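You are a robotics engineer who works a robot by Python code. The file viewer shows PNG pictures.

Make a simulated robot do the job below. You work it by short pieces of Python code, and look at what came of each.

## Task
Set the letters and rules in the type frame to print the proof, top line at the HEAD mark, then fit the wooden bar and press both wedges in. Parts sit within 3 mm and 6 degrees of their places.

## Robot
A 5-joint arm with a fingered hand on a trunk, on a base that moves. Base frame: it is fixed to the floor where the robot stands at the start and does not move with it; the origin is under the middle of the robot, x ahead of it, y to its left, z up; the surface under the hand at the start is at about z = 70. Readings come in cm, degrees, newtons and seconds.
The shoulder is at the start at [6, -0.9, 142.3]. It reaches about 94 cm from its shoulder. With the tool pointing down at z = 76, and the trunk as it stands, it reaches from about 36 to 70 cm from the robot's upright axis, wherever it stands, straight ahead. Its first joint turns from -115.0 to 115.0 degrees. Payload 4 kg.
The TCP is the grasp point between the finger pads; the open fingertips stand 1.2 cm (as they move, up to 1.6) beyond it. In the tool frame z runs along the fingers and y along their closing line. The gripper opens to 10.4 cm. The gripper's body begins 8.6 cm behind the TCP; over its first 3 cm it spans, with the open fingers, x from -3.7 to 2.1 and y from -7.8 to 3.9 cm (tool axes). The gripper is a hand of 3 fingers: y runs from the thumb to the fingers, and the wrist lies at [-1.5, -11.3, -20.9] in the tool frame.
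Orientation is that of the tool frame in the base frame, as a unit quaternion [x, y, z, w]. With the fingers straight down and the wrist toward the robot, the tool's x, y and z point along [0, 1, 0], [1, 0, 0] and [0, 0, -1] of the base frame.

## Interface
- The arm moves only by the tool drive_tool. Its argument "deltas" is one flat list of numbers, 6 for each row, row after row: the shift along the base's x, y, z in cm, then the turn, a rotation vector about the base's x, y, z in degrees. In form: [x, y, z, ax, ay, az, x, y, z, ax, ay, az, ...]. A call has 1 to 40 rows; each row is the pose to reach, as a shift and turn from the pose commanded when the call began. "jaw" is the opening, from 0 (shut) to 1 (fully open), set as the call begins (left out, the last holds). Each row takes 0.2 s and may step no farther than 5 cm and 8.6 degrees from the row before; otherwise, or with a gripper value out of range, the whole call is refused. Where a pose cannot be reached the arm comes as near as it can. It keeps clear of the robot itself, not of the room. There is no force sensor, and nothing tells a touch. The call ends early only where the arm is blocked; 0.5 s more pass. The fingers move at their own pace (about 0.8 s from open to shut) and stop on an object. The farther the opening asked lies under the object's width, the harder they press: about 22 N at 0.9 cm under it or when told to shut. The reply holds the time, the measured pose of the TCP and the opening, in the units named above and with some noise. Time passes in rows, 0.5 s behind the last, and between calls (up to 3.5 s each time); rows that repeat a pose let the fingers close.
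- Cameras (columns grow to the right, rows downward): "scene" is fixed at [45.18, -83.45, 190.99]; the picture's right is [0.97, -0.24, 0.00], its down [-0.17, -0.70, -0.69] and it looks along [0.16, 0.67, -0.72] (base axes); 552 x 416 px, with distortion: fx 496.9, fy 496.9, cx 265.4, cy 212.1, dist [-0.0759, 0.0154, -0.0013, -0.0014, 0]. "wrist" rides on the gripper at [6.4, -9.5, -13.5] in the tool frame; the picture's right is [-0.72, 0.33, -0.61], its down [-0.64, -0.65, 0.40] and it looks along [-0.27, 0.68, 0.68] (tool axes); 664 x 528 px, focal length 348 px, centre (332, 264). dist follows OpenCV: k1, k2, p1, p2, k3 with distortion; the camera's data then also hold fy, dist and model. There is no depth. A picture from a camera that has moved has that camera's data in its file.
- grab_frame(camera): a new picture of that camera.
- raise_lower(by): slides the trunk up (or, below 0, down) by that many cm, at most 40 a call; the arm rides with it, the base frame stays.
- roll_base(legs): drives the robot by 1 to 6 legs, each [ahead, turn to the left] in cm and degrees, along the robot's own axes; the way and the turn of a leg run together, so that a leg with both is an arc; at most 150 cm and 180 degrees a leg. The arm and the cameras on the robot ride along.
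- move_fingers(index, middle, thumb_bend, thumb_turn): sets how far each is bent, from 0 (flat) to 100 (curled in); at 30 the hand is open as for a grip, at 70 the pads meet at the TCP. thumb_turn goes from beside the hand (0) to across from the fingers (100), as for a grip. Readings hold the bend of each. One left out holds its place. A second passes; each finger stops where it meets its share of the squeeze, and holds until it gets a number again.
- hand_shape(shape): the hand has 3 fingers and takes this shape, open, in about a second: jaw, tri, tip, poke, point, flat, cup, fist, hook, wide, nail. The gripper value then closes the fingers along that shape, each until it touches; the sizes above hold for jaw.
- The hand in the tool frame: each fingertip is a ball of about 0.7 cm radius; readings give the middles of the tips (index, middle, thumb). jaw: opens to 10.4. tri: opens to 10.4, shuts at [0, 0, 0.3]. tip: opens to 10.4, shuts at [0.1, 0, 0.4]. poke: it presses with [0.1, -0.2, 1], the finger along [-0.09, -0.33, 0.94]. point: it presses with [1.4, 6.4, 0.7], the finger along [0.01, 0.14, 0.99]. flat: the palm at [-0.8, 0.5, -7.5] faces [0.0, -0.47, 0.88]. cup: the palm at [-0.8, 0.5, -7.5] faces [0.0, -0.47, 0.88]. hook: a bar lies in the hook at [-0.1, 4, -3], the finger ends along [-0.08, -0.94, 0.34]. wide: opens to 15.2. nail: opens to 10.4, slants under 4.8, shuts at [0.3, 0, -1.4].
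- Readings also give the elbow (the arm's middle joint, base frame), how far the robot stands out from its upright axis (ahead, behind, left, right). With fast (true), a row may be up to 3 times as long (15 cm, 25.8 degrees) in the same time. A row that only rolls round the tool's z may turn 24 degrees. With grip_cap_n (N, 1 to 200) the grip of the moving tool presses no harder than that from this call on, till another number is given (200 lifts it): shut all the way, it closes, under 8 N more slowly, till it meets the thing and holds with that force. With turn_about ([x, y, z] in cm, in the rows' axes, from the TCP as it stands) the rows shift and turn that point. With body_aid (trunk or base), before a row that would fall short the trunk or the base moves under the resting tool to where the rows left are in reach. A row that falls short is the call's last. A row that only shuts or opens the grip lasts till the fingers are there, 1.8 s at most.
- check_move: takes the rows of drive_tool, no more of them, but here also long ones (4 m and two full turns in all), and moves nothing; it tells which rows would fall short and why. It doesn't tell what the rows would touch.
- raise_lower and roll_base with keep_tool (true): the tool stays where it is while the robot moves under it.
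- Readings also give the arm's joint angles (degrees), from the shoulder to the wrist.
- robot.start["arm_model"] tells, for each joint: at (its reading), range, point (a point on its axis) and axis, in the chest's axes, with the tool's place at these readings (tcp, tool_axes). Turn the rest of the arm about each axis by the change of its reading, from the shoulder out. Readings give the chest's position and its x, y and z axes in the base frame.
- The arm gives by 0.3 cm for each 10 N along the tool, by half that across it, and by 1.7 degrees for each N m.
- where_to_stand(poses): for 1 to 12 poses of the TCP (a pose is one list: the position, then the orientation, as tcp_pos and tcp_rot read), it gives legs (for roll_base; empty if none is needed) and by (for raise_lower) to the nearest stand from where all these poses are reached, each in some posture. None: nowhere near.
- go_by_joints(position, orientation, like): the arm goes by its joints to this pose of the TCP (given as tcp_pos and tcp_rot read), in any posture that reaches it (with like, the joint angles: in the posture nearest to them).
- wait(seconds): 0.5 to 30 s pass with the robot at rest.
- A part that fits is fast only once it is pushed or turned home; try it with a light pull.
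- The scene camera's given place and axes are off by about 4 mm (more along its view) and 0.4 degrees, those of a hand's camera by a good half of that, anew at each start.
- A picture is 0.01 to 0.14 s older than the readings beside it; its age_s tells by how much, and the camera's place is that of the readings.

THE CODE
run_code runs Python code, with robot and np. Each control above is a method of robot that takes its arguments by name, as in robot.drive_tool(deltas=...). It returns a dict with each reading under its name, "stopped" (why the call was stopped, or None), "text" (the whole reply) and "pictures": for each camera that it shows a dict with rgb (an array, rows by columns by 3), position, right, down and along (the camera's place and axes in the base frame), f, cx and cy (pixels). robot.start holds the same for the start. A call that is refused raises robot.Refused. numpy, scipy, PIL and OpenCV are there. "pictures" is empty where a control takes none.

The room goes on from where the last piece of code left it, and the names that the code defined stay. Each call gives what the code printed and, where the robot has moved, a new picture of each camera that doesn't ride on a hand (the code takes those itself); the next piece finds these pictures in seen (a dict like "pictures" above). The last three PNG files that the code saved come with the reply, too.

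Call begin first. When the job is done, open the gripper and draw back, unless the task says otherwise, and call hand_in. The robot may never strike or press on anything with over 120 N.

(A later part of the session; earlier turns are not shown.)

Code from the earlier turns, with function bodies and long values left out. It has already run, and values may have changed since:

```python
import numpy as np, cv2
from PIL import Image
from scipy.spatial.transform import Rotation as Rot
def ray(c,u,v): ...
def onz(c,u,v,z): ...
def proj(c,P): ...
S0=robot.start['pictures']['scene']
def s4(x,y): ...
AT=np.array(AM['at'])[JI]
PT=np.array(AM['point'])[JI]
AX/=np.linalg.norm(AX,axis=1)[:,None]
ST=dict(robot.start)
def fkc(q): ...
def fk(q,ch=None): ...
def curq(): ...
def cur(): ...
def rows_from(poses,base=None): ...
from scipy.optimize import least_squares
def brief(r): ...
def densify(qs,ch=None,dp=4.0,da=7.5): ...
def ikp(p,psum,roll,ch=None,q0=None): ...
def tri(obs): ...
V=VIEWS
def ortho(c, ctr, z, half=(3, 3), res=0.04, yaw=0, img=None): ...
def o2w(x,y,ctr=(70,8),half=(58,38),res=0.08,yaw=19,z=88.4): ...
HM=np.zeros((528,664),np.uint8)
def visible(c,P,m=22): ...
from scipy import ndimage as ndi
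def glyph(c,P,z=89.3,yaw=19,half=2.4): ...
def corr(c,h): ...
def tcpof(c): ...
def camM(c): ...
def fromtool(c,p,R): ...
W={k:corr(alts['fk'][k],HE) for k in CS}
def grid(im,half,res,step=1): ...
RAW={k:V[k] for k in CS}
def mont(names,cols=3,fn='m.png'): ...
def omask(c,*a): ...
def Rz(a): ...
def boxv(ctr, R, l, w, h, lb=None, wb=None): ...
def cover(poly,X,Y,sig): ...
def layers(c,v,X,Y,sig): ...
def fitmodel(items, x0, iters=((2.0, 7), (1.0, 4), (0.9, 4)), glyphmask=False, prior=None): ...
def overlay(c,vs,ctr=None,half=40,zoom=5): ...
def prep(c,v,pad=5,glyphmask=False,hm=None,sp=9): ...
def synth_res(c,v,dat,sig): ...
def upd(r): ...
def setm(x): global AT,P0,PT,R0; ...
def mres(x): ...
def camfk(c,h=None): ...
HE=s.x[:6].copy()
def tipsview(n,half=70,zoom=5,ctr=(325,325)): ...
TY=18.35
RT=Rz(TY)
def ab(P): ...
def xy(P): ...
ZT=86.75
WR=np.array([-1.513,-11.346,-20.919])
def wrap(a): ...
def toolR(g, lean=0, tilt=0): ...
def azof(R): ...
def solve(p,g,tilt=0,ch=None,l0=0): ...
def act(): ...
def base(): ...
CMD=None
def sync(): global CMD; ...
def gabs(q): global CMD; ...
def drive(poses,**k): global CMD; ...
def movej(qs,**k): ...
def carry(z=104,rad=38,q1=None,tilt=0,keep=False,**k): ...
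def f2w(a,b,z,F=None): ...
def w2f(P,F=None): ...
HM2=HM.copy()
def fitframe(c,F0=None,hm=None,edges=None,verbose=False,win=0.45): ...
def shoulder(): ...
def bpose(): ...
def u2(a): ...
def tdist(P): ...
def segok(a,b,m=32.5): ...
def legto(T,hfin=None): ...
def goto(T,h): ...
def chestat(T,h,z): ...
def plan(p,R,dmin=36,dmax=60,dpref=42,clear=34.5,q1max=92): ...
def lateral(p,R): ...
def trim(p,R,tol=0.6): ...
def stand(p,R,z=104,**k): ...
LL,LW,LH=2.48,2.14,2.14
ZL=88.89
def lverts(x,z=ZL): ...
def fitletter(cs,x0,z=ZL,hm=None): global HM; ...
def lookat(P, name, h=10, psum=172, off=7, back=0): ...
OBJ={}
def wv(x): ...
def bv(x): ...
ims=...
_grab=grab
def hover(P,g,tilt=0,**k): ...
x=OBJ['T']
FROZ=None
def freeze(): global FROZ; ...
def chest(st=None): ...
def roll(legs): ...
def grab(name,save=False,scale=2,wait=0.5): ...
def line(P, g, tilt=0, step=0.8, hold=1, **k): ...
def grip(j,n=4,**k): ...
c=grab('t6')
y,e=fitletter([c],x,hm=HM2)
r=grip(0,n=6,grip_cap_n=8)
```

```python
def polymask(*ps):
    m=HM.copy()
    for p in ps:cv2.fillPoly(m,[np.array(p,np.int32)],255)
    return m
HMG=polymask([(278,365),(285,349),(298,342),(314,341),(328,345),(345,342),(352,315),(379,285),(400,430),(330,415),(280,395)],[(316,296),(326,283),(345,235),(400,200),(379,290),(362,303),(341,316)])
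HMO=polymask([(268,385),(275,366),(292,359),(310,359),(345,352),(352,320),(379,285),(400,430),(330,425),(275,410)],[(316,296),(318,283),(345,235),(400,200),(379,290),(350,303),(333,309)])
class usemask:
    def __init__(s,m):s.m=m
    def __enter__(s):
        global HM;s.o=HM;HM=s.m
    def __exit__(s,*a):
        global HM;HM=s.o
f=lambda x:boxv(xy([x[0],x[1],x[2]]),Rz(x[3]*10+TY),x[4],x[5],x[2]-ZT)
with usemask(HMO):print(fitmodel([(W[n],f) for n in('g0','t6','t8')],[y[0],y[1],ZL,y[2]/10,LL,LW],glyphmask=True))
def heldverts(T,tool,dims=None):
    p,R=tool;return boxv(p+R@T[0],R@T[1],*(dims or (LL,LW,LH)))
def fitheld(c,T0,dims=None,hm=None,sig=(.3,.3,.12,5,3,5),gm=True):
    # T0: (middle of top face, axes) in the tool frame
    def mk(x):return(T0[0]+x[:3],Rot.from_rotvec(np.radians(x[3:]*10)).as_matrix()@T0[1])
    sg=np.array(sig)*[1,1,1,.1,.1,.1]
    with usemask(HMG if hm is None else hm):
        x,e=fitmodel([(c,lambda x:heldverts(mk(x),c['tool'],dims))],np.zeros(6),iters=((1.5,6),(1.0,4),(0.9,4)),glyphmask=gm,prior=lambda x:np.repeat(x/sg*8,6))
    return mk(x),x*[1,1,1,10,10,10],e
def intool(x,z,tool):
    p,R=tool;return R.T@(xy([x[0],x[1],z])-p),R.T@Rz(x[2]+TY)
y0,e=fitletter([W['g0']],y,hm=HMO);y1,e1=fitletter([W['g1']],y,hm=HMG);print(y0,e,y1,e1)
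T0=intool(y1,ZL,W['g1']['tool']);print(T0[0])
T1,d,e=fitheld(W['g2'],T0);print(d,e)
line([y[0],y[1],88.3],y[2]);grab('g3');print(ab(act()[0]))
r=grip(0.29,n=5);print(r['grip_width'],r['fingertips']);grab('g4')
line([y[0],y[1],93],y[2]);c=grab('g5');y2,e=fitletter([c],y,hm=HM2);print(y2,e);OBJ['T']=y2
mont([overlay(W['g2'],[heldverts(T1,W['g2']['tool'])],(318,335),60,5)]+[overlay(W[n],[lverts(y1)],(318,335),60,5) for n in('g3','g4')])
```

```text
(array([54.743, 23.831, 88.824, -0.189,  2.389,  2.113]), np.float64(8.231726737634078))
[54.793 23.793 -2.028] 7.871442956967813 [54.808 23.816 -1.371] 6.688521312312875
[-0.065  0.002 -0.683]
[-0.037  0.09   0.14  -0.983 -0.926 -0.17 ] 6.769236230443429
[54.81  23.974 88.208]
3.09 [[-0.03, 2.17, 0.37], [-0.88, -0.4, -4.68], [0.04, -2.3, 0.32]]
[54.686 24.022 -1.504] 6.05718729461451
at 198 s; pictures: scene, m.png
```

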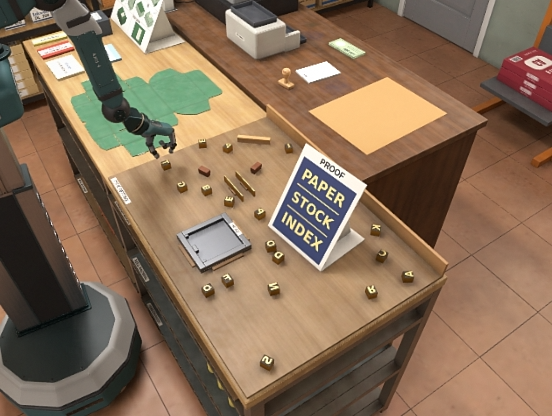

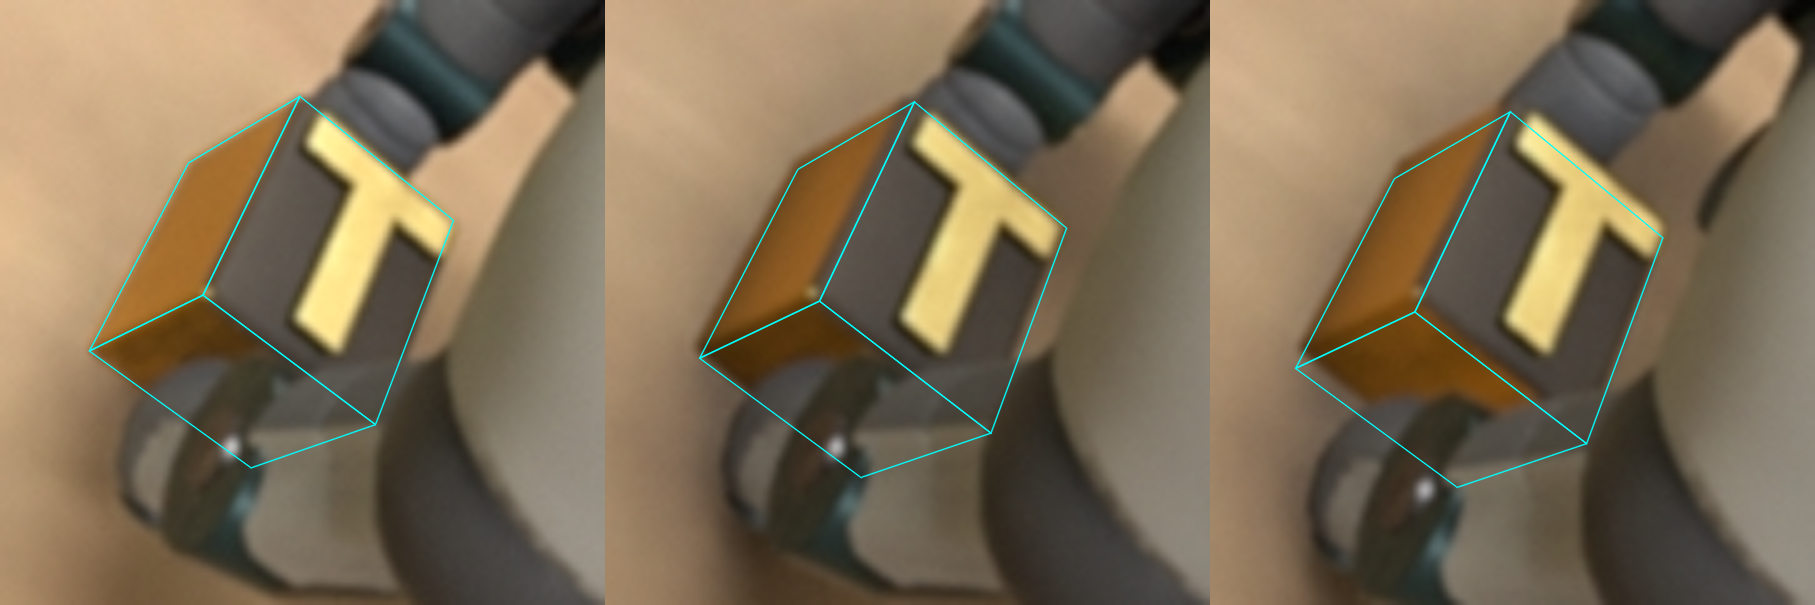

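```python
def grab(name,save=False,scale=2,wait=0.5):
    if wait:upd(robot.wait(seconds=wait))
    c=dict(robot.grab_frame(camera='wrist')['pictures']['wrist'])
    c['st']={k:ST[k] for k in('tcp_pos','tcp_rot','fingertips','robot x, y, heading','joint angles','chest position','chest axes','grip_width')};c['st']['ch']=chest()
    RAW[name]=c;a=act();tool=CMD if np.linalg.norm(a[0]-CMD[0])<0.45 else a
    if tool is a:print('note: command and reading differ',ab(a[0]-CMD[0]))
    d=corr(fromtool(c,*tool),HE);d['tool']=tool;W[name]=d
    if save: Image.fromarray(c['rgb']).resize((int(664*scale),int(528*scale)),Image.LANCZOS).save(name+'.png')
    return d
print(plan(xy([76.6,-47.2,88]),toolR(90)))
print(stand(xy([76.6,-47.2,88]),toolR(90)),bpose());brief(ST)
```

```text
(np.float64(13.477011522328642), array([  72.113, -100.546]), np.float64(0.0), np.float64(42.0))
(np.float64(0.36660756537673417), np.float64(42.07325874398361)) [  71.746 -100.634    0.145]
t 220.5 stop None tcp [149.41, -54.56, 104.0] w 3.1 q [ -0.1  52.4 123.2 -32.4  -0.4] base [100.17, -72.67, 18.5] chestz 142.27
at 221 s; pictures: scene
```

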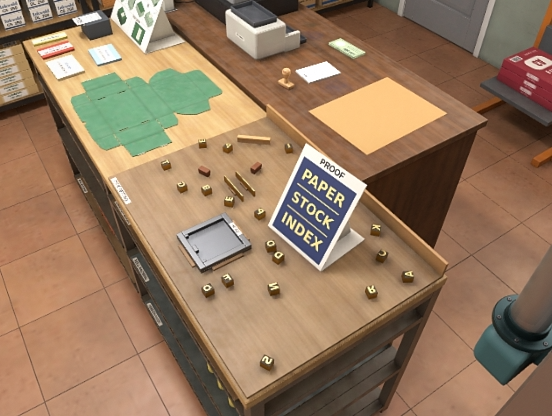

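```python
carry(105,47,q1=-85)
lookat([78,-47.2],'r0',h=12,back=2);lookat([87,-44],'r1',h=14,back=4,off=5);lookat([88,-36],'r2',h=14,back=7,off=4,psum=165)
ims=[ortho(W[n],xy([85,-41]),89.15,(13,13),0.04,TY) for n in('r0','r1','r2')]
mont(ims,3,'a.png');mont(['r0','r1','r2'])
```

```text
at 233 s; pictures: scene, a.png, m.png
```

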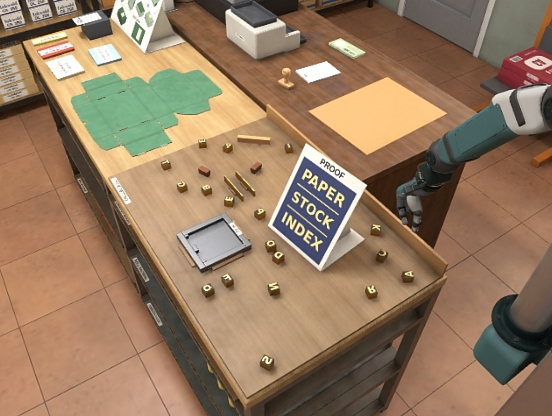

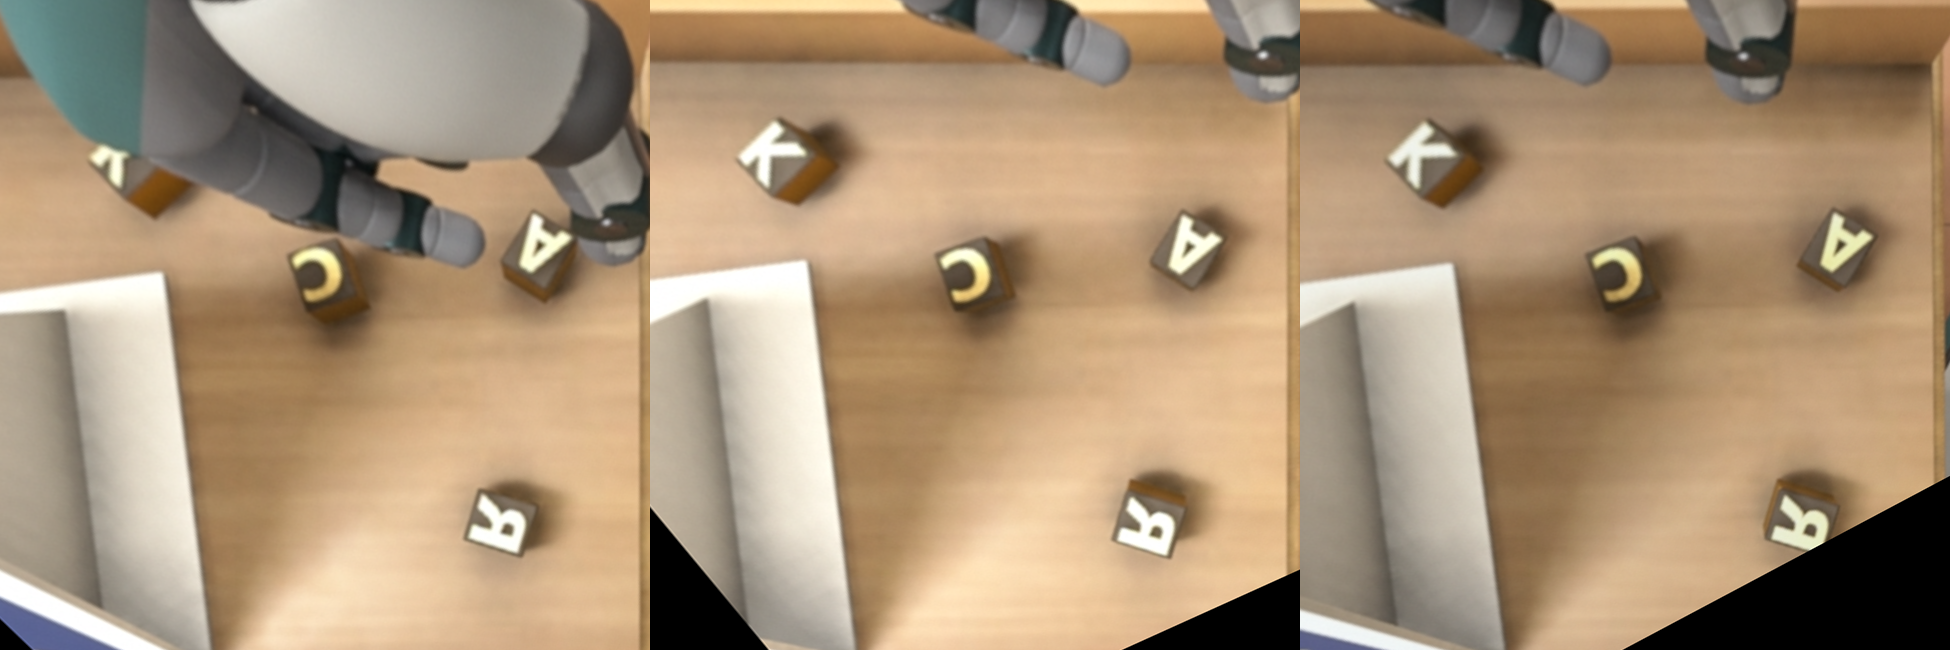

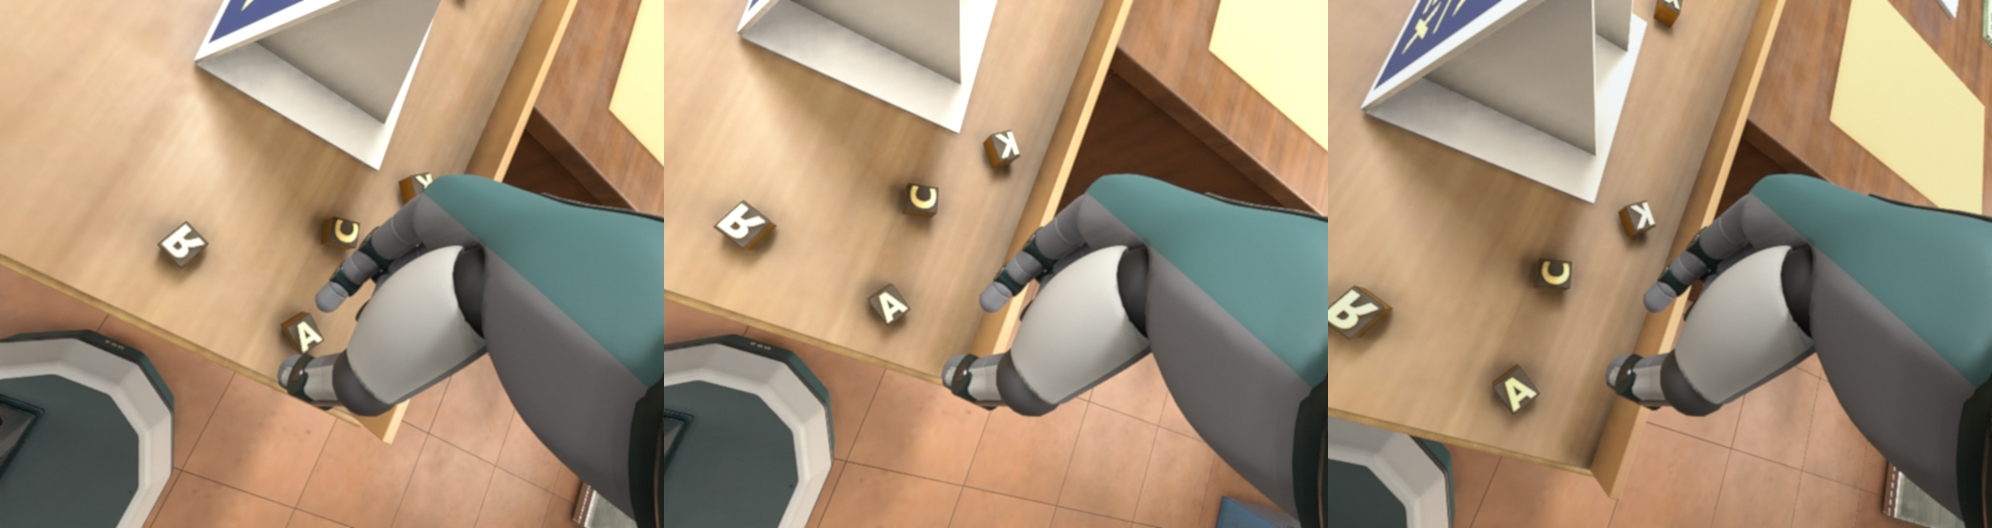

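```python
ims=[]
for k,x0_,n in [('K',[91.7,-33,138],'r2'),('C',[86.9,-40.7,20],'r2'),('A',[88,-49.4,148],'r1'),('R',[77.1,-48,-104],'r0')]:
    x,e=fitletter([W[n]],x0_,hm=HM2);OBJ[k]=x;print(k,x,e);ims.append(overlay(W[n],[lverts(x)],half=30))
for k,x0_,n in [('P1',[68.4,-10.2,5],'d0'),('O',[64.4,-21.7,-17],'c0'),('D',[64,-26.2,10],'c1'),('N',[57.3,-33.9,-15],'c1')]:
    x,e=fitletter([W[n]],x0_);OBJ[k]=x;print(k,x,e);ims.append(overlay(W[n],[lverts(x)],half=30))
OBJ['S']=np.array([45.2,-49.7,118.])
for k,v in dict(B=[60,6.8,180],G=[54.3,12,2],F=[49.1,-25.1,90],Q=[43.2,-25.3,180]).items():OBJ[k]=np.array(v,float)
mont(ims,4)
P,e=tri([(W['r0'],390,441),(W['r2'],283,497)]);print('lip top',ab(P),e)
P,e=tri([(W['r0'],527,130),(W['r1'],1107-664,70),(W['r2'],1745-1328,143)]);print('desk edge',ab(P),e)
print('desk',ab(onz(W['r1'],663,255,P[2])),ab(onz(S0,486,122,P[2])),'blue',ab(onz(W['r1'],1197-664,497,0)),ab(onz(W['r1'],1197-664,497,30)),ab(onz(W['r2'],1895-1328,468,0)))
```

```text
K [ 91.73  -32.887 134.13 ] 5.48165973231651
C [ 87.031 -40.772  17.649] 9.456555863942947
A [ 88.073 -49.513 148.317] 5.065815294251869
R [  77.047  -47.97  -106.818] 6.501129781915205
P1 [ 68.373 -10.157   6.884] 7.44951745342115
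O [ 64.319 -21.949 -15.05 ] 5.316799989989171
D [ 63.774 -26.306  13.402] 4.883219845442181
N [ 57.195 -34.037 -14.75 ] 4.757990017225833
lip top [ 95.956 -53.459  93.164] [0.7, 0.8]
desk edge [ 97.606 -22.609  91.832] [5.1, 3.1, 5.1]
desk [135.241 -24.594  91.832] [153.592 -16.921  91.832] blue [257.728 -84.553  -0.   ] [213.5   -75.366  30.   ] [287.479 -45.177   0.   ]
at 233 s; pictures: m.png
```

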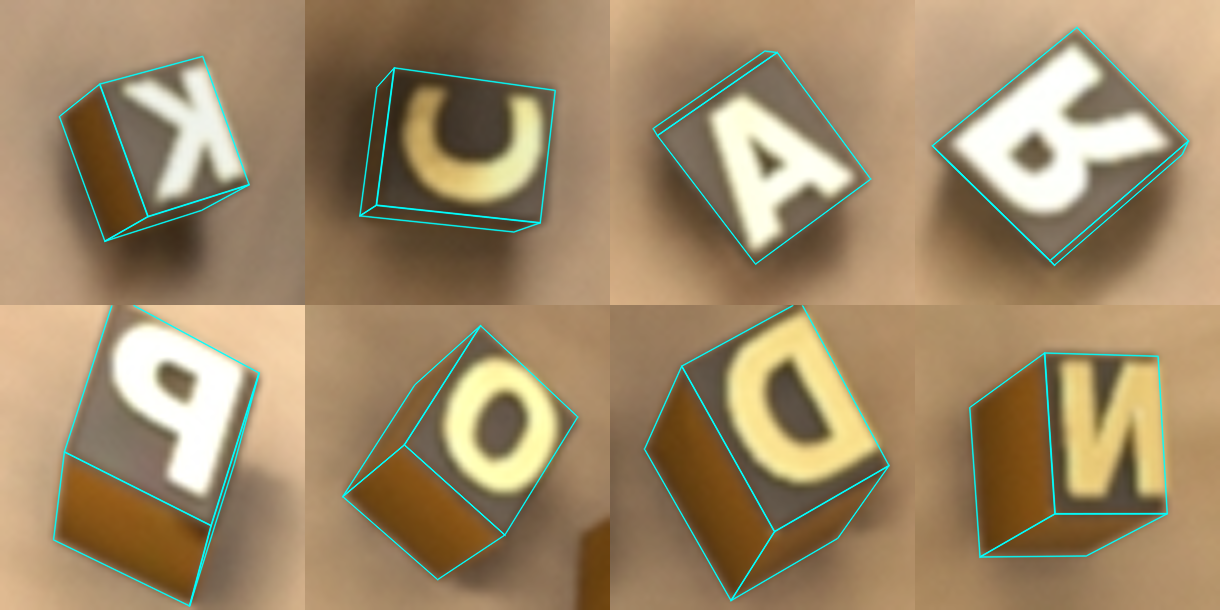

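```python
CARD=np.array([[68.4,-15,86.75],[71.3,-36.3,86.75],[82.9,-33.3,110],[80,-12.1,110]])
_s,_t=np.meshgrid(np.linspace(0,1,45),np.linspace(0,1,54));_s=_s.ravel()[:,None];_t=_t.ravel()[:,None]
CP=CARD[0]*(1-_s)*(1-_t)+CARD[1]*_s*(1-_t)+CARD[2]*_s*_t+CARD[3]*(1-_s)*_t
_b=np.array([[83.6,-17,86.75],[85.5,-30.6,86.75]]);CP=np.vstack([CP]+[(_b[0]*(1-_s)+_b[1]*_s)*(1-_t)+_t*(np.array([80,-17,108])*(1-_s)+np.array([82,-30.6,108])*_s)][:1])
from scipy.spatial import cKDTree
CT=cKDTree(CP)
def elbow(q,ch=None):
    c,C=ch or chest();p=PT[2].copy()
    for i in(1,0):p=Rot.from_rotvec(AX[i]*np.radians(q[i]-AT[i])).apply(p-PT[i])+PT[i]
    return c+C@p
def spheres(p,R,w=None,q=None,ch=None):
    y=(ST['grip_width'] if w is None else w)/2+.7
    S=np.array([[0,y,.35,.7],[.1,y+.35,-.7,.78],[.1,y+.7,-1.7,.85],[.2,y*.8+1.45,-3.1,.95],[.2,y*.6+2.2,-4.5,1],[.3,2.8,-8,1.3],[0,-y,.3,.75],[0,-y-.4,-1,.85],[0,-y-.8,-2.2,1],[0,-y*.75-1.85,-3.8,1.2],[0,-y*.5-2.9,-5.5,1.5],[-.3,-4,-8.5,2.3],[-1,1.5,-2.6,1],[-1,3,-4.5,1],[-.8,0,-10,3.3],[-.8,-4,-11,3.3],[-1.2,-7,-15,4],[-1.5,-11.3,-20.9,5],[6.7,-10.3,-14.3,3],[3.5,-9.5,-16,2]])
    P=p+S[:,:3]@R.T;r=S[:,3]
    if q is not None:
        e=elbow(q,ch);w_=p+R@WR;P=np.vstack([P]+[w_+(e-w_)*t for t in(.15,.3,.5,.75,1)]);r=np.r_[r,[5.5]*5]
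    return P@RT,r
def boxd(P,lo,hi): return np.linalg.norm(np.maximum(0,np.maximum(np.array(lo)-P,P-np.array(hi))),axis=1)
def clear(p,R,w=None,q=None,ch=None):
    P,r=spheres(p,R,w,q,ch)
    return dict(card=round(float((CT.query(P)[0]-r).min()-.2),2),lip=round(float((boxd(P,[96,-54.5,0],[97.5,31,93.2])-r).min()),2))
def near(p,R,w,skip):
    P,r=spheres(p,R,w);out={}
    for k,x in OBJ.items():
        if k==skip:continue
        if len(x)==3:l,w_,yaw,zt=LL,LW,x[2],ZL+.3
        else:l,w_,yaw,zt=x[4],max(abs(x[5]),.6),x[3]*10,x[2]
        Q=(P-[x[0],x[1],0])@Rz(yaw);d=(boxd(Q,[-l/2,-w_/2,0],[l/2,w_/2,zt])-r).min()
        if d<1.5:out[k]=round(float(d),2)
    return out
MARG=0.8
def movej(qs,**k):
    qq=[curq()]+list(qs)
    for a,b in zip(qq[:-1],qq[1:]):
        for t in np.linspace(0,1,14)[1:]:
            q=a+(b-a)*t;cl=clear(*fk(q),w=k['jaw']*10.4 if 'jaw' in k else None,q=q);assert min(cl.values())>MARG,('too near',cl,q,ab(fk(q)[0]))
    ps=densify(qq);drive(ps,**k);return gabs(qs[-1])
_roll=roll
def roll(legs):
    b=bpose();q=curq();z=chest()[0][2]
    for d,t in legs:
        for s_ in np.linspace(0,1,16)[1:]:
            ch=chestat(b[:2]+d*s_*u2(b[2]+t*s_/2),b[2]+t*s_,z);cl=clear(*fk(q,ch),q=q,ch=ch);assert min(cl.values())>2,('base move too near',cl)
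    return _roll(legs)
def tdist(P): return min(np.hypot(max(36.3-P[0],0,P[0]-97.6),max(-54.5-P[1],0)),np.hypot(max(97.6-P[0],0),max(-26-P[1],0)))
HELD=None
def gpose(P,g,lean,tilt,zc=0.35):
    # TCP so that the middle between the tips lies at P
    R=toolR(g,lean,tilt);return xy(P)-R@np.array([0,0,zc]),R
def tcpfor(P,g,tilt,zc=0.35):
    l=0
    for i in range(2):
        p,R=gpose(P,g,l,tilt,zc);q,l,e=solve(p,g,tilt,l0=l)
    return ab(p)
def approach(k,rel=0,lean=0,tilt=0,extra=1.4,depth=0.95,h=7,via=None,**kw):
    x=OBJ[k];g=wrap(x[2]+rel);w=(LL if rel%180==0 else LW)+extra
    p,R=gpose([x[0],x[1],ZL-depth],g,lean,tilt);print('clear',clear(p,R,w),near(p,R,w,k))
    stand(p,R,**kw)
    if via is None:hover([x[0],x[1],103],g,tilt,jaw=w/10.4)
    else:
        for v in via:hover(v,g,tilt,jaw=w/10.4)
    hover(tcpfor([x[0],x[1],ZL+h],g,tilt),g,tilt,jaw=w/10.4)
    c=grab('ap');y,e=fitletter([c],x,hm=HM2);print('seen',k,y,'moved',y-x,'fit',round(e,1));OBJ[k]=y
    assert np.linalg.norm((y-x)[:2])<1.2 and abs(y[2]-x[2])<8 and e<14
    return dict(k=k,rel=rel,tilt=tilt,w=w,depth=depth)
def grasp(A,cap=8,lift=5):
    global HELD
    k,rel,tilt=A['k'],A['rel'],A['tilt'];y=OBJ[k];g=wrap(y[2]+rel)
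    P=tcpfor([y[0],y[1],ZL-A['depth']],g,tilt);up=np.array([0,0,1.])
    line(P+up*3.2,g,tilt,step=1.5);l=line(P,g,tilt);c=grab('g0')
    y0,e0=fitletter([c],y,hm=HMO)
    r=grip(0,n=6,grip_cap_n=cap);c=grab('g1');y1,e1=fitletter([c],y0,hm=HMG);T0=intool(y1,ZL,c['tool'])
    line(P+up*lift,g,tilt);c=grab('g2');T1,d,e=fitheld(c,T0)
    print('lean',round(l,1),'width',r['grip_width'],ST['grip_width'],'open',y0-y,'shut',y1-y,'lifted',d,'fits',np.round([e0,e1,e],1))
    HELD=dict(k=k,rel=rel,tilt=tilt,lean=l,T=T0,T1=T1,w=A['w'])
    assert ST['grip_width']>1.4
    return [overlay(W['g0'],[lverts(y0)],(318,335),55,3),overlay(W['g1'],[lverts(y1)],(318,335),55,3),overlay(c,[heldverts(T0,c['tool'])],(318,335),55,3)]
def heldpose(tool=None,T=None):
    p,R=tool or CMD;T=T or HELD['T'];M=RT.T@R@T[1]
    return np.r_[ab(p+R@T[0]),np.degrees(np.arctan2(M[1,0],M[0,0])),np.degrees(np.arccos(min(1,M[2,2])))]
def toolfor(P,yaw,T=None):
    # tool position and closing line that put the held part's top at P with this yaw
    T=T or HELD['T'];tilt=HELD['tilt'];l=HELD['lean'];g=yaw+HELD['rel']
    for i in range(3):
        R=toolR(g,l,tilt);hp=heldpose((np.zeros(3),R),T);g+=wrap(yaw-hp[3]);R=toolR(g,l,tilt);p=xy(P)-R@T[0]
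        if i<2:q,l,e=solve(p,g,tilt,l0=l)
    return ab(p),wrap(g)
def standfor(P,yaw,**kw):
    g=wrap(yaw+HELD['rel']);R=toolR(g,HELD['lean'],HELD['tilt']);hp=heldpose((np.zeros(3),R));g+=wrap(yaw-hp[3]);R=toolR(g,HELD['lean'],HELD['tilt'])
    return stand(xy(P)-R@HELD['T'][0],R,**kw)
def putdown(A_,B_,yaw,**kw):
    global HELD
    k=HELD['k'];tilt=HELD['tilt'];standfor([A_,B_,ZL],yaw,**kw)
    P,g=toolfor([A_,B_,ZL+0.03],yaw);up=np.array([0,0,1.]);print('near',near(xy(P),toolR(g,HELD['lean'],tilt),HELD['w'],k))
    hover([P[0],P[1],102],g,tilt);hover(P+up*4,g,tilt);c=grab('p0');T1,d,e=fitheld(c,HELD['T']);print('in hand',d,round(e,1),ST['grip_width'])
    l=line(P+up*.8,g,tilt);line(P,g,tilt,step=.3);print('lean',round(l,1),'pose',heldpose())
    grip((HELD['w']-.5)/10.4,n=5);line(P+up*3,g,tilt);line(P+up*7.5,g,tilt,step=1.5);c=grab('p1')
    y,e=fitletter([c],[A_,B_,yaw],hm=HM2);OBJ[k]=y;print('left at',y,round(e,1));HELD=None
    return [overlay(c,[lverts(y)],None,55,3)]
def plan(p,R,dmin=36,dmax=60,dpref=42,clear=34.5,q1max=92):
    w=ab(p+R@WR)[:2];az=azof(R);b=bpose();best=None
    for d in np.arange(dmin,dmax+.01,0.5):
        for h in list(np.arange(-120,151,5.))+[b[2]]:
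            if abs(wrap(az-h))>q1max:continue
            T=w-d*u2(az)-6*u2(h)
            if tdist(T)<clear or T[0]<-35 or T[0]>150 or T[1]<-112 or T[1]>75:continue
            v=T-b[:2];L=np.linalg.norm(v)
            if L<0.8:turn=abs(h-b[2])
            else:
                a=np.degrees(np.arctan2(v[1],v[0]));turn=min(abs(wrap(a+k-b[2]))+abs(wrap(h-a-k)) for k in(0,180))+10
            cost=turn*0.1+abs(d-dpref)*0.6+L*0.02
            if best is None or cost<best[0]:best=(cost,T,h,d)
    return best
A=approach('C',rel=90);ims=grasp(A);mont(ims)
```

```text
clear {'card': 5.63, 'lip': 5.97} {}
seen C [ 87.133 -40.676  18.359] moved [0.102 0.096 0.71 ] fit 8.2
lean -0.3 width 1.67 1.68 open [0.049 0.054 2.881] shut [0.001 0.057 5.103] lifted [ 0.048 -0.032 -0.048 -0.289 -0.074  2.911] fits [6.8 5.1 5.9]
at 252 s; pictures: scene, m.png
```

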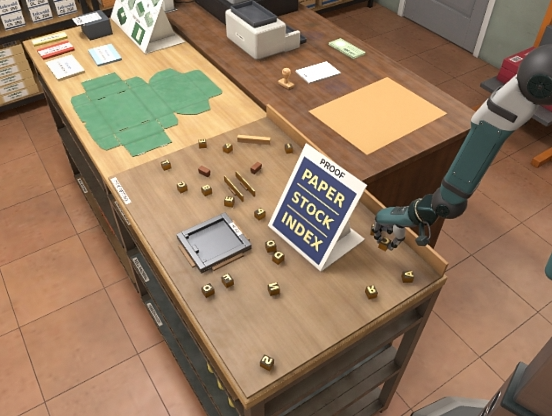

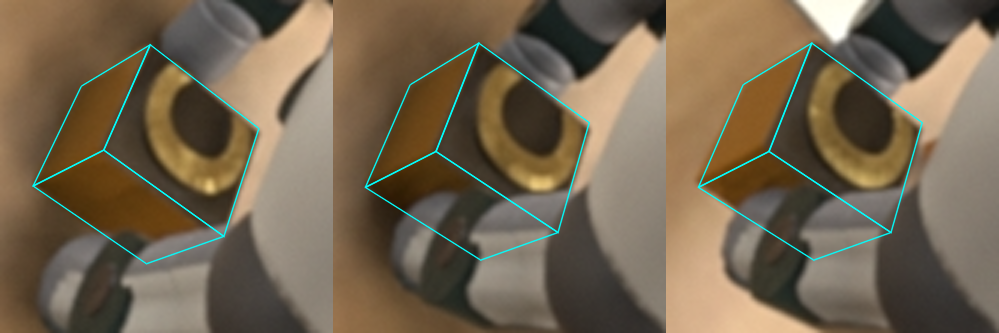

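```python
print([W[n]['st']['fingertips'] for n in('g0','g1','g2')])
ims=[]
for n,dz in(('ap',0),('g0',0),('g1',0),('g2',5)):
    ims.append(grid(ortho(W[n],xy(OBJ['C'][:2]),ZL+dz,(2.4,2.4),0.01,TY+OBJ['C'][2]+90),(2.4,2.4),0.01))
mont(ims,4)
```

```text
[[[-0.01, 2.48, 0.46], [-0.88, -0.4, -4.68], [-0.05, -2.49, 0.35]], [[0.05, 1.44, 0.42], [-0.81, -0.31, -5.89], [0.02, -1.72, 0.31]], [[0.05, 1.44, 0.42], [-0.78, -0.31, -5.96], [0.09, -1.83, 0.28]]]
at 252 s; pictures: m.png
```

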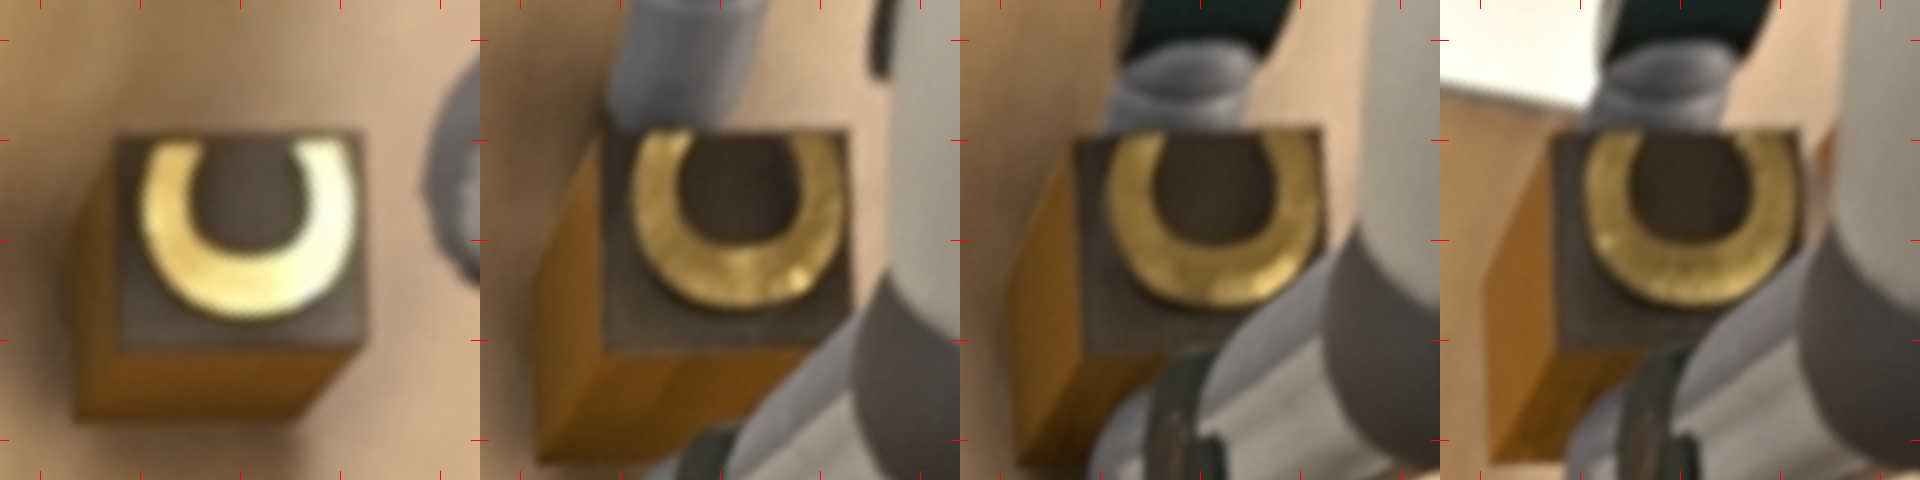

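```python
def edgepts(c,O,U,Vv,ts,win=0.4,hm=None):
    # edge through O along Vv; U points from the brass side into the grey top
    img=c['rgb'].astype(np.float32);t=np.arange(-win-.1,win+.1,0.015);out=[]
    for s_ in ts:
        P=O+t[None,:,None]*U+(s_+np.linspace(-.06,.06,3))[:,None,None]*Vv;px=proj(c,P.reshape(-1,3)).astype(np.float32)
        pr=cv2.remap(img,px[:,0].reshape(3,-1),px[:,1].reshape(3,-1),cv2.INTER_CUBIC).mean(0)
        f=(pr[:,0]-pr[:,2])/(pr.sum(1)+10);d=pr[:,0]-pr[:,2]
        g=-ndi.gaussian_filter1d(f,2,order=1);g[:7]=0;g[-7:]=0;j=np.argmax(g)
        if g[j]<0.004:continue
        g2=-ndi.gaussian_filter1d(d,2,order=1);w_=np.clip(g2-.4*g2[max(0,j-5):j+6].max(),0,None)*(np.abs(np.arange(len(t))-j)<9)
        if w_.sum()>0:out.append((s_,(t*w_).sum()/w_.sum()))
    return np.array(out)
def edgefit(c,T,rel,nearto=0.75):
    # T: top middle and axes in the tool frame -> corrected T
    p,R=c['tool'];ctr=p+R@T[0];M=R@T[1]@Rz(rel);hl,hw=(LL/2,LW/2) if rel%180==0 else (LW/2,LL/2);tot=np.zeros(3)
    for it in range(2):
        fw,lf=M[:,0],M[:,1]
        a=edgepts(c,ctr+lf*hw,-lf,fw,np.linspace(-hl+.2,hl-.3,14));b=edgepts(c,ctr-fw*hl,fw,lf,np.linspace(hw-nearto,hw-.2,5))
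        if len(a)<6:print('edge not found');return T,tot,9
        s=least_squares(lambda x:x[0]+x[1]*a[:,0]-a[:,1],[np.median(a[:,1]),0],loss='cauchy',f_scale=.02);dl=-s.x[0];th=-s.x[1]
        df=np.median(b[:,1]+th*b[:,0]) if len(b)>1 else 0
        ctr=ctr+lf*dl+fw*df;M=M@Rz(np.degrees(th));tot+=[df,dl,np.degrees(th)]
    return (R.T@(ctr-p),R.T@M@Rz(-rel)),tot,float(np.std(s.fun))
for n,dz in(('ap',0),('g0',0),('g1',0),('g2',5)):
    print(n,edgefit(W[n],intool(OBJ['C'],ZL+dz,W[n]['tool']),90)[1:])
def grasp(A,cap=8,lift=5):
    global HELD
    k,rel,tilt=A['k'],A['rel'],A['tilt'];y=OBJ[k];g=wrap(y[2]+rel)
    P=tcpfor([y[0],y[1],ZL-A['depth']],g,tilt);up=np.array([0,0,1.])
    line(P+up*3.2,g,tilt,step=1.5);l=line(P,g,tilt);c=grab('g0')
    Ta,d0,e0=edgefit(c,intool(y,ZL,c['tool']),rel,1.6)
    if abs(d0[2])>1.2 or abs(d0[1])>.12 or abs(d0[0])>.2:
        y=heldpose(CMD,Ta)[[0,1,3]];OBJ[k]=y;g=wrap(y[2]+rel);P=tcpfor([y[0],y[1],ZL-A['depth']],g,tilt);l=line(P,g,tilt);c=grab('g0');Ta,d0,e0=edgefit(c,intool(y,ZL,c['tool']),rel,1.6)
    r=grip(0,n=6,grip_cap_n=cap);c=grab('g1');T0,d1,e1=edgefit(c,Ta,rel)
    line(P+up*lift,g,tilt);c=grab('g2');T1,d,e=edgefit(c,T0,rel)
    print('lean',round(l,1),'width',r['grip_width'],ST['grip_width'],'open',d0,'shut',d1,'lifted',d,'fits',np.round([e0,e1,e],3))
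    HELD=dict(k=k,rel=rel,tilt=tilt,lean=l,T=T1,w=A['w'])
    assert ST['grip_width']>1.4
    return [overlay(W['g0'],[heldverts(Ta,W['g0']['tool'])],(318,335),55,3),overlay(c,[heldverts(T1,c['tool'])],(318,335),55,3)]
def putdown(A_,B_,yaw,**kw):
    global HELD
    k=HELD['k'];tilt=HELD['tilt'];standfor([A_,B_,ZL],yaw,**kw)
    P,g=toolfor([A_,B_,ZL+0.03],yaw);up=np.array([0,0,1.]);print('near',near(xy(P),toolR(g,HELD['lean'],tilt),HELD['w'],k))
    hover([P[0],P[1],102],g,tilt);hover(P+up*4,g,tilt);c=grab('p0');T1,d,e=edgefit(c,HELD['T'],HELD['rel']);print('in hand',d,round(e,3),ST['grip_width'])
    assert np.abs(d[:2]).max()<.3 and abs(d[2])<8
    HELD['T']=T1;P,g=toolfor([A_,B_,ZL+0.03],yaw)
    l=line(P+up*.8,g,tilt);line(P,g,tilt,step=.3);print('lean',round(l,1),'pose',heldpose())
    grip((HELD['w']-.5)/10.4,n=5);line(P+up*3,g,tilt);line(P+up*7.5,g,tilt,step=1.5);c=grab('p1')
    y,e=fitletter([c],[A_,B_,yaw],hm=HM2);OBJ[k]=y;print('left at',y,round(e,1));HELD=None
    return [overlay(c,[lverts(y)],None,55,3)]
HELD['T']=edgefit(W['g2'],intool(OBJ['C'],ZL+5,W['g2']['tool']),90)[0]
ims=putdown(56,-47,0);mont(ims+[cv2.resize(W['p1']['rgb'],(419,333))[:,:333]],2)
```

```text
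ap (array([-0.052,  0.01 ,  1.198]), 0.03937418080290743)
g0 (array([-0.058, -0.04 ,  0.869]), 0.004267388275847432)
g1 (array([-0.046,  0.   ,  3.   ]), 0.003897208324128586)
g2 (array([-0.019,  0.038,  1.592]), 0.004553319677416275)
near {}
in hand [ 0.025  0.03  -0.244] 0.004 1.68
lean -0.4 pose [ 56.    -47.     88.92    0.      0.149]
left at [ 56.078 -46.904  -0.258] 7.7
at 269 s; pictures: scene, m.png
```

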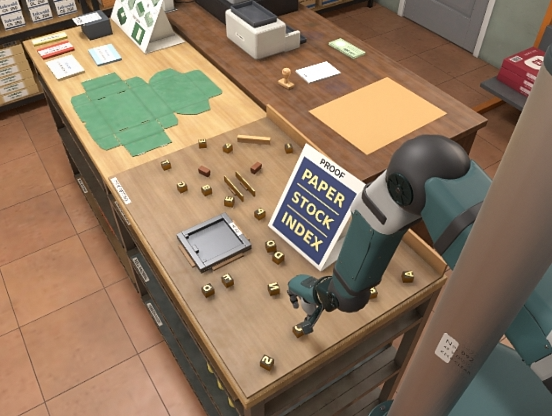

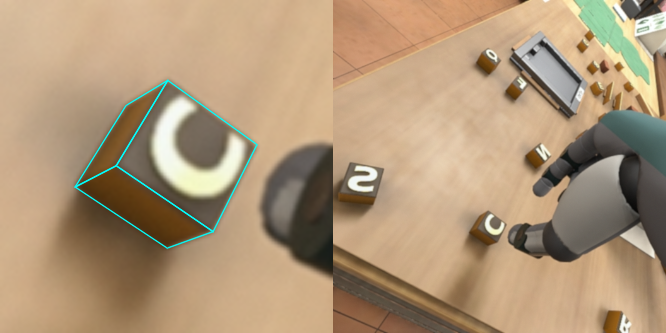

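```python
x,e=fitletter([W['p1']],OBJ['S']);print(x,e);OBJ['S']=x
lookat(x[:2],'s_a',h=7,back=0,off=5,psum=178)
x,e=fitletter([W['s_a']],OBJ['S'],hm=HM2);print(x,e);OBJ['S']=x
a=ortho(W['s_a'],xy(x[:2]),ZL+.28,(1.6,1.6),0.008,TY+x[2])[:,::-1]
# the S of the proof card, rectified
c=W['d0'];c=camfk(RAW['c6']) if False else V['v1']
u=(CARD[1]-CARD[0]);u/=np.linalg.norm(u);v=(CARD[3]-CARD[0]);v/=np.linalg.norm(v)
U,Vv=np.meshgrid(np.linspace(1.5,7.5,400),np.linspace(14.5,8.5,400));P=(CARD[0]+U[...,None]*u+Vv[...,None]*v).reshape(-1,3)@RT.T
px=proj(c,P).astype(np.float32).reshape(400,400,2);b=cv2.remap(c['rgb'],px[...,0],px[...,1],cv2.INTER_CUBIC)
mont([a,a[::-1,::-1],b,b[::-1,::-1]],4)
x=OBJ['K']
for l in(0,-10,-15,-20,-25):
    p,R=gpose([x[0],x[1],ZL-.95],x[2],l,0);print(l,azof(R),clear(p,R,3.7),plan(p,R))
x=OBJ['A']
for l in(0,-5,-10):
    p,R=gpose([x[0],x[1],ZL-.95],x[2],l,0);print(l,azof(R),clear(p,R,3.9),plan(p,R))
```

```text
[ 45.131 -49.747 118.374] 8.804842929354862
[ 45.134 -49.793 118.358] 7.749683222792313
0 134.12995744921045 {'card': 3.21, 'lip': -0.01} (np.float64(6.4526568204168555), array([126.066, -74.724]), np.float64(45.0), np.float64(42.5))
-10 121.1535552316783 {'card': 2.63, 'lip': 0.65} (np.float64(6.20844038582751), array([116.133, -84.075]), np.float64(30.0), np.float64(45.0))
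-15 115.17452483379464 {'card': 2.36, 'lip': 0.98} (np.float64(5.281251305996612), array([110.219, -86.655]), np.float64(25.0), np.float64(44.5))
-20 109.71821728340285 {'card': 2.12, 'lip': 1.31} (np.float64(4.363781147279369), array([104.637, -88.578]), np.float64(20.0), np.float64(44.0))
-25 104.84527106016822 {'card': 1.93, 'lip': 1.64} (np.float64(2.8572437117570724), array([ 99.256, -88.969]), np.float64(15.0), np.float64(42.5))
0 148.31658139187607 {'card': 14.26, 'lip': 2.87} (np.float64(7.7148474216758265), array([131.263, -81.44 ]), np.float64(60.0), np.float64(42.0))
-5 141.71921758972144 {'card': 14.63, 'lip': 3.13} (np.float64(6.6039637563915585), array([126.659, -86.383]), np.float64(50.0), np.float64(42.0))
-10 135.34017917434403 {'card': 14.85, 'lip': 3.39} (np.float64(6.360018171279074), array([122.203, -91.111]), np.float64(45.0), np.float64(42.0))
at 272 s; pictures: scene, m.png
```

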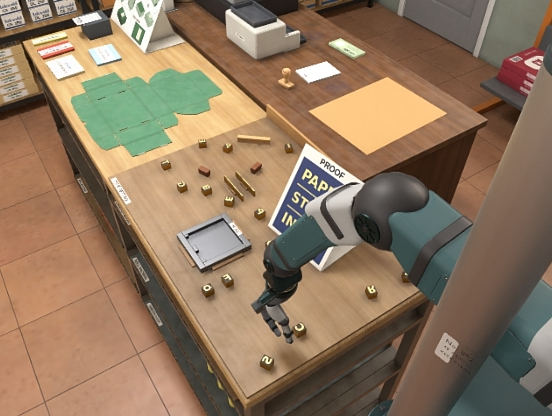

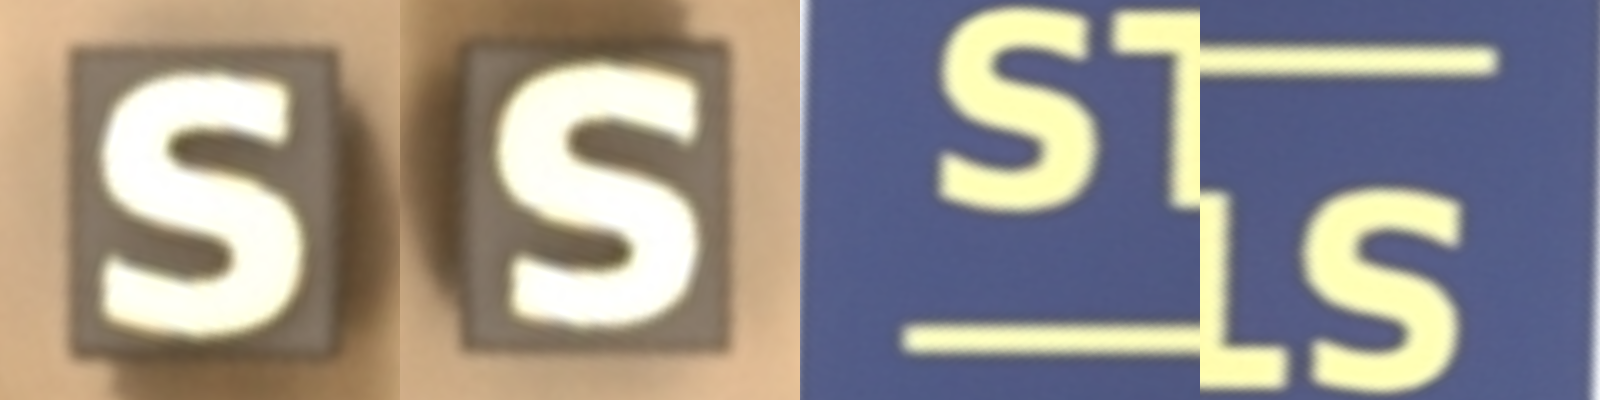

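```python
A=approach('K',rel=0,lean=-20,tilt=-4,extra=1.2)
y=OBJ['K'];P=tcpfor([y[0],y[1],ZL+2.3],y[2],-4);l=line(P,y[2],-4);print(l,clear(*CMD));grab('k1')
mont(['ap','k1'],2)
```

```text
clear {'card': 1.86, 'lip': 1.7} {}
seen K [ 91.828 -32.833 134.695] moved [0.098 0.053 0.566] fit 9.6
-20.029367170490197 {'card': 2.46, 'lip': 1.7}
at 285 s; pictures: scene, m.png
```

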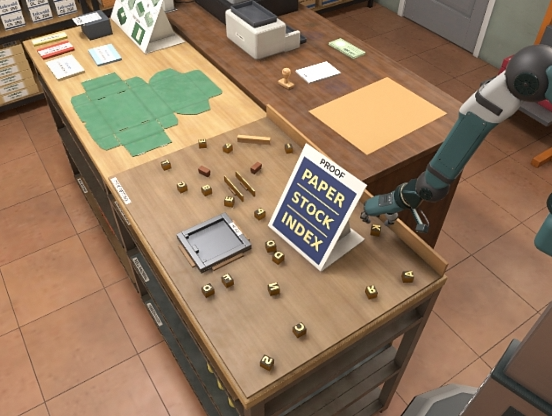

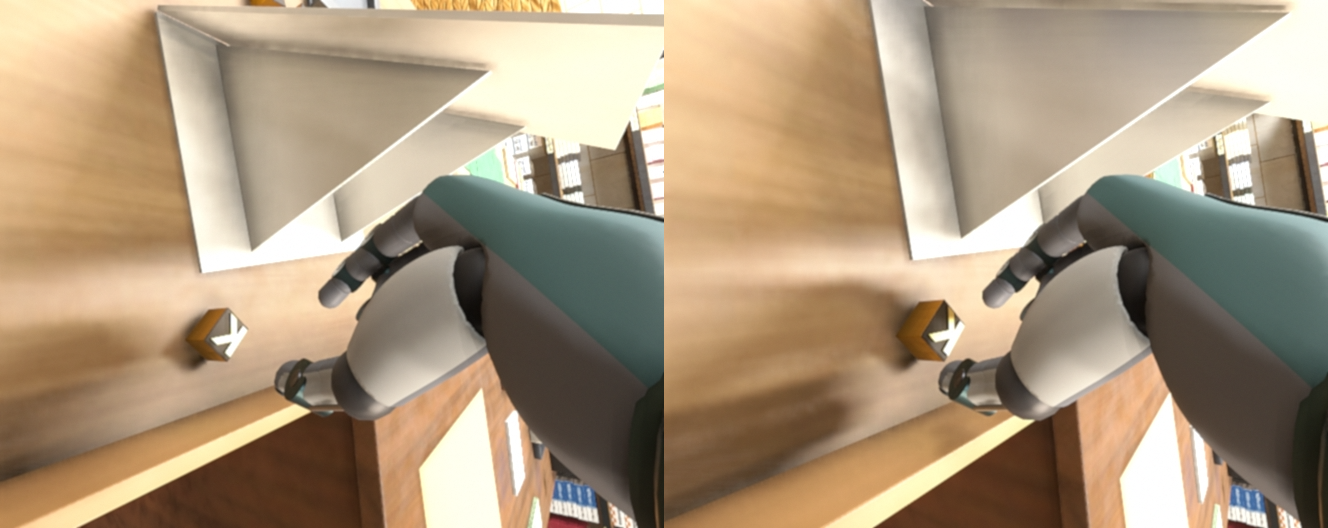

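```python
ims=grasp(A)
ims+=putdown(50,-40,0)
mont(ims)
```

```text
note: command and reading differ [-0.453  0.267  0.169]
note: command and reading differ [-0.433  0.176  0.108]
lean -19.9 width 2.19 2.11 open [0.469 0.226 0.172] shut [ 0.084  0.013 -0.234] lifted [ 0.043  0.033 -0.026] fits [0.004 0.005 0.006]
near {}
in hand [0.081 0.194 2.181] 0.008 2.12
lean -18.3 pose [ 50.    -40.     88.92    0.      1.756]
left at [ 50.009 -39.926  -3.355] 6.2
at 333 s; pictures: scene, m.png
```

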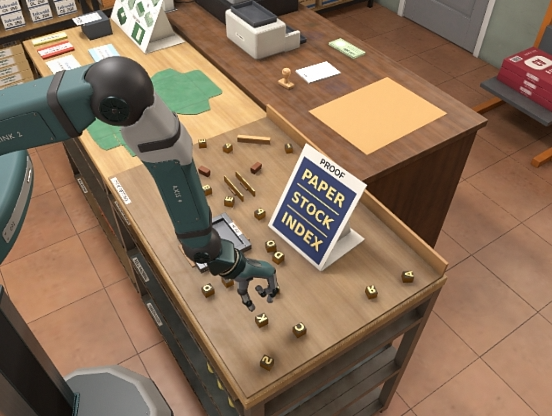

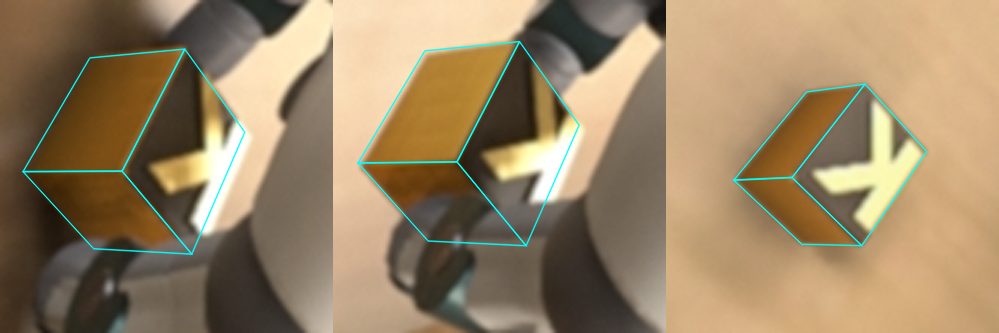

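```python
_gabs=gabs
def gabs(q):
    global FROZ
    r=_gabs(q);d=CMD[0]-act()[0]
    if np.linalg.norm(d)<0.9:FROZ=(FROZ[0]+0.5*d[:2],FROZ[1])
    return r
def grab(name,save=False,scale=2,wait=0.5):
    if wait:upd(robot.wait(seconds=wait))
    c=dict(robot.grab_frame(camera='wrist')['pictures']['wrist'])
    c['st']={k:ST[k] for k in('tcp_pos','tcp_rot','fingertips','robot x, y, heading','joint angles','chest position','chest axes','grip_width')};c['st']['ch']=chest()
    RAW[name]=c;a=act();tool=CMD
    if np.linalg.norm(a[0]-CMD[0])>0.4:print('note:',name,'reading - command',ab(a[0]-CMD[0]),ab(np.array(ST['tcp_pos'])-CMD[0]))
    d=corr(fromtool(c,*tool),HE);d['tool']=tool;W[name]=d
    if save: Image.fromarray(c['rgb']).resize((int(664*scale),int(528*scale)),Image.LANCZOS).save(name+'.png')
    return d
x=OBJ['R'];print(plan(*gpose([x[0],x[1],88],x[2]+90,0,0),dmax=62))
A=approach('R',rel=90,dmax=62);ims=grasp(A,cap=15)
ims+=putdown(66,-43,0)
ims.append(overlay(W['p0'],[],(318,335),55,3))
mont(ims,4)
```

```text
(np.float64(21.84240693231196), array([  1.486, -24.755]), np.float64(-35.0), np.float64(62.0))
clear {'card': 6.58, 'lip': 14.37} {}
seen R [  77.082  -48.161 -106.93 ] moved [ 0.035 -0.191 -0.112] fit 6.5
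Traceback (most recent call last):
  File "code41", line 18, in <module>
    A=approach('R',rel=90,dmax=62);ims=grasp(A,cap=15)
                                       ~~~~~^^^^^^^^^^
  File "code37", line 31, in grasp
    line(P+up*3.2,g,tilt,step=1.5);l=line(P,g,tilt);c=grab('g0')
                                     ~~~~^^^^^^^^^^
  File "code30", line 27, in line
    p1=xy(P);q,l,e=solve(p1,g,tilt,l0=0);assert e<0.03,(q,l,e)
                                                ^^^^^^
AssertionError: (array([-17.242, 112.103,  12.333,  18.194,   0.078]), np.float64(0.10265683038541884), np.float64(0.08160958288217127))
at 349 s; pictures: scene
```

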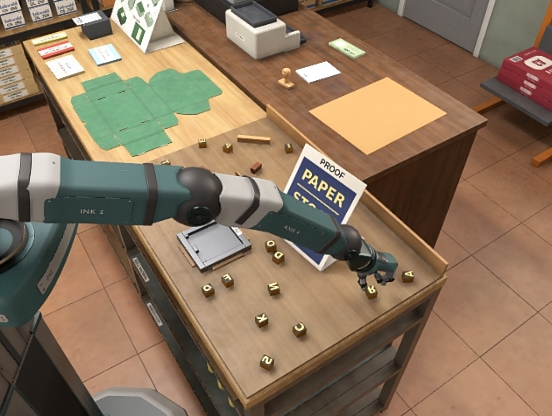

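```python
def trunk(z):
    by=z-chest()[0][2]
    if abs(by)<0.5:return
    r=upd(robot.raise_lower(by=float(round(by,1)),keep_tool=True));print('trunk',chest()[0][2],r['chest position'],r['stopped']);sync()
    assert not r['stopped']
    gabs(curq())
y=OBJ['R'];line([y[0],y[1],98],y[2]+90);trunk(130.25);brief(ST)
A=approach('R',rel=90,dmax=63);ims=grasp(A,cap=15)
mont(ims,2)
```

```text
trunk 141.75 [9.56, -22.95, 141.85] None
t 354.8 stop None tcp [88.24, -21.46, 98.08] w 3.43 q [-17.2  83.9  51.5   7.8   0. ] base [9.57, -22.57, -15.8] chestz 141.85
clear {'card': 6.6, 'lip': 14.34} {}
seen R [  77.171  -48.135 -106.881] moved [0.089 0.026 0.049] fit 6.0
lean 0.1 width 1.59 1.58 open [ 0.035  0.026 -0.037] shut [-0.227  0.014  1.239] lifted [ 0.102  0.041 -1.482] fits [0.004 0.004 0.004]
at 366 s; pictures: scene, m.png
```

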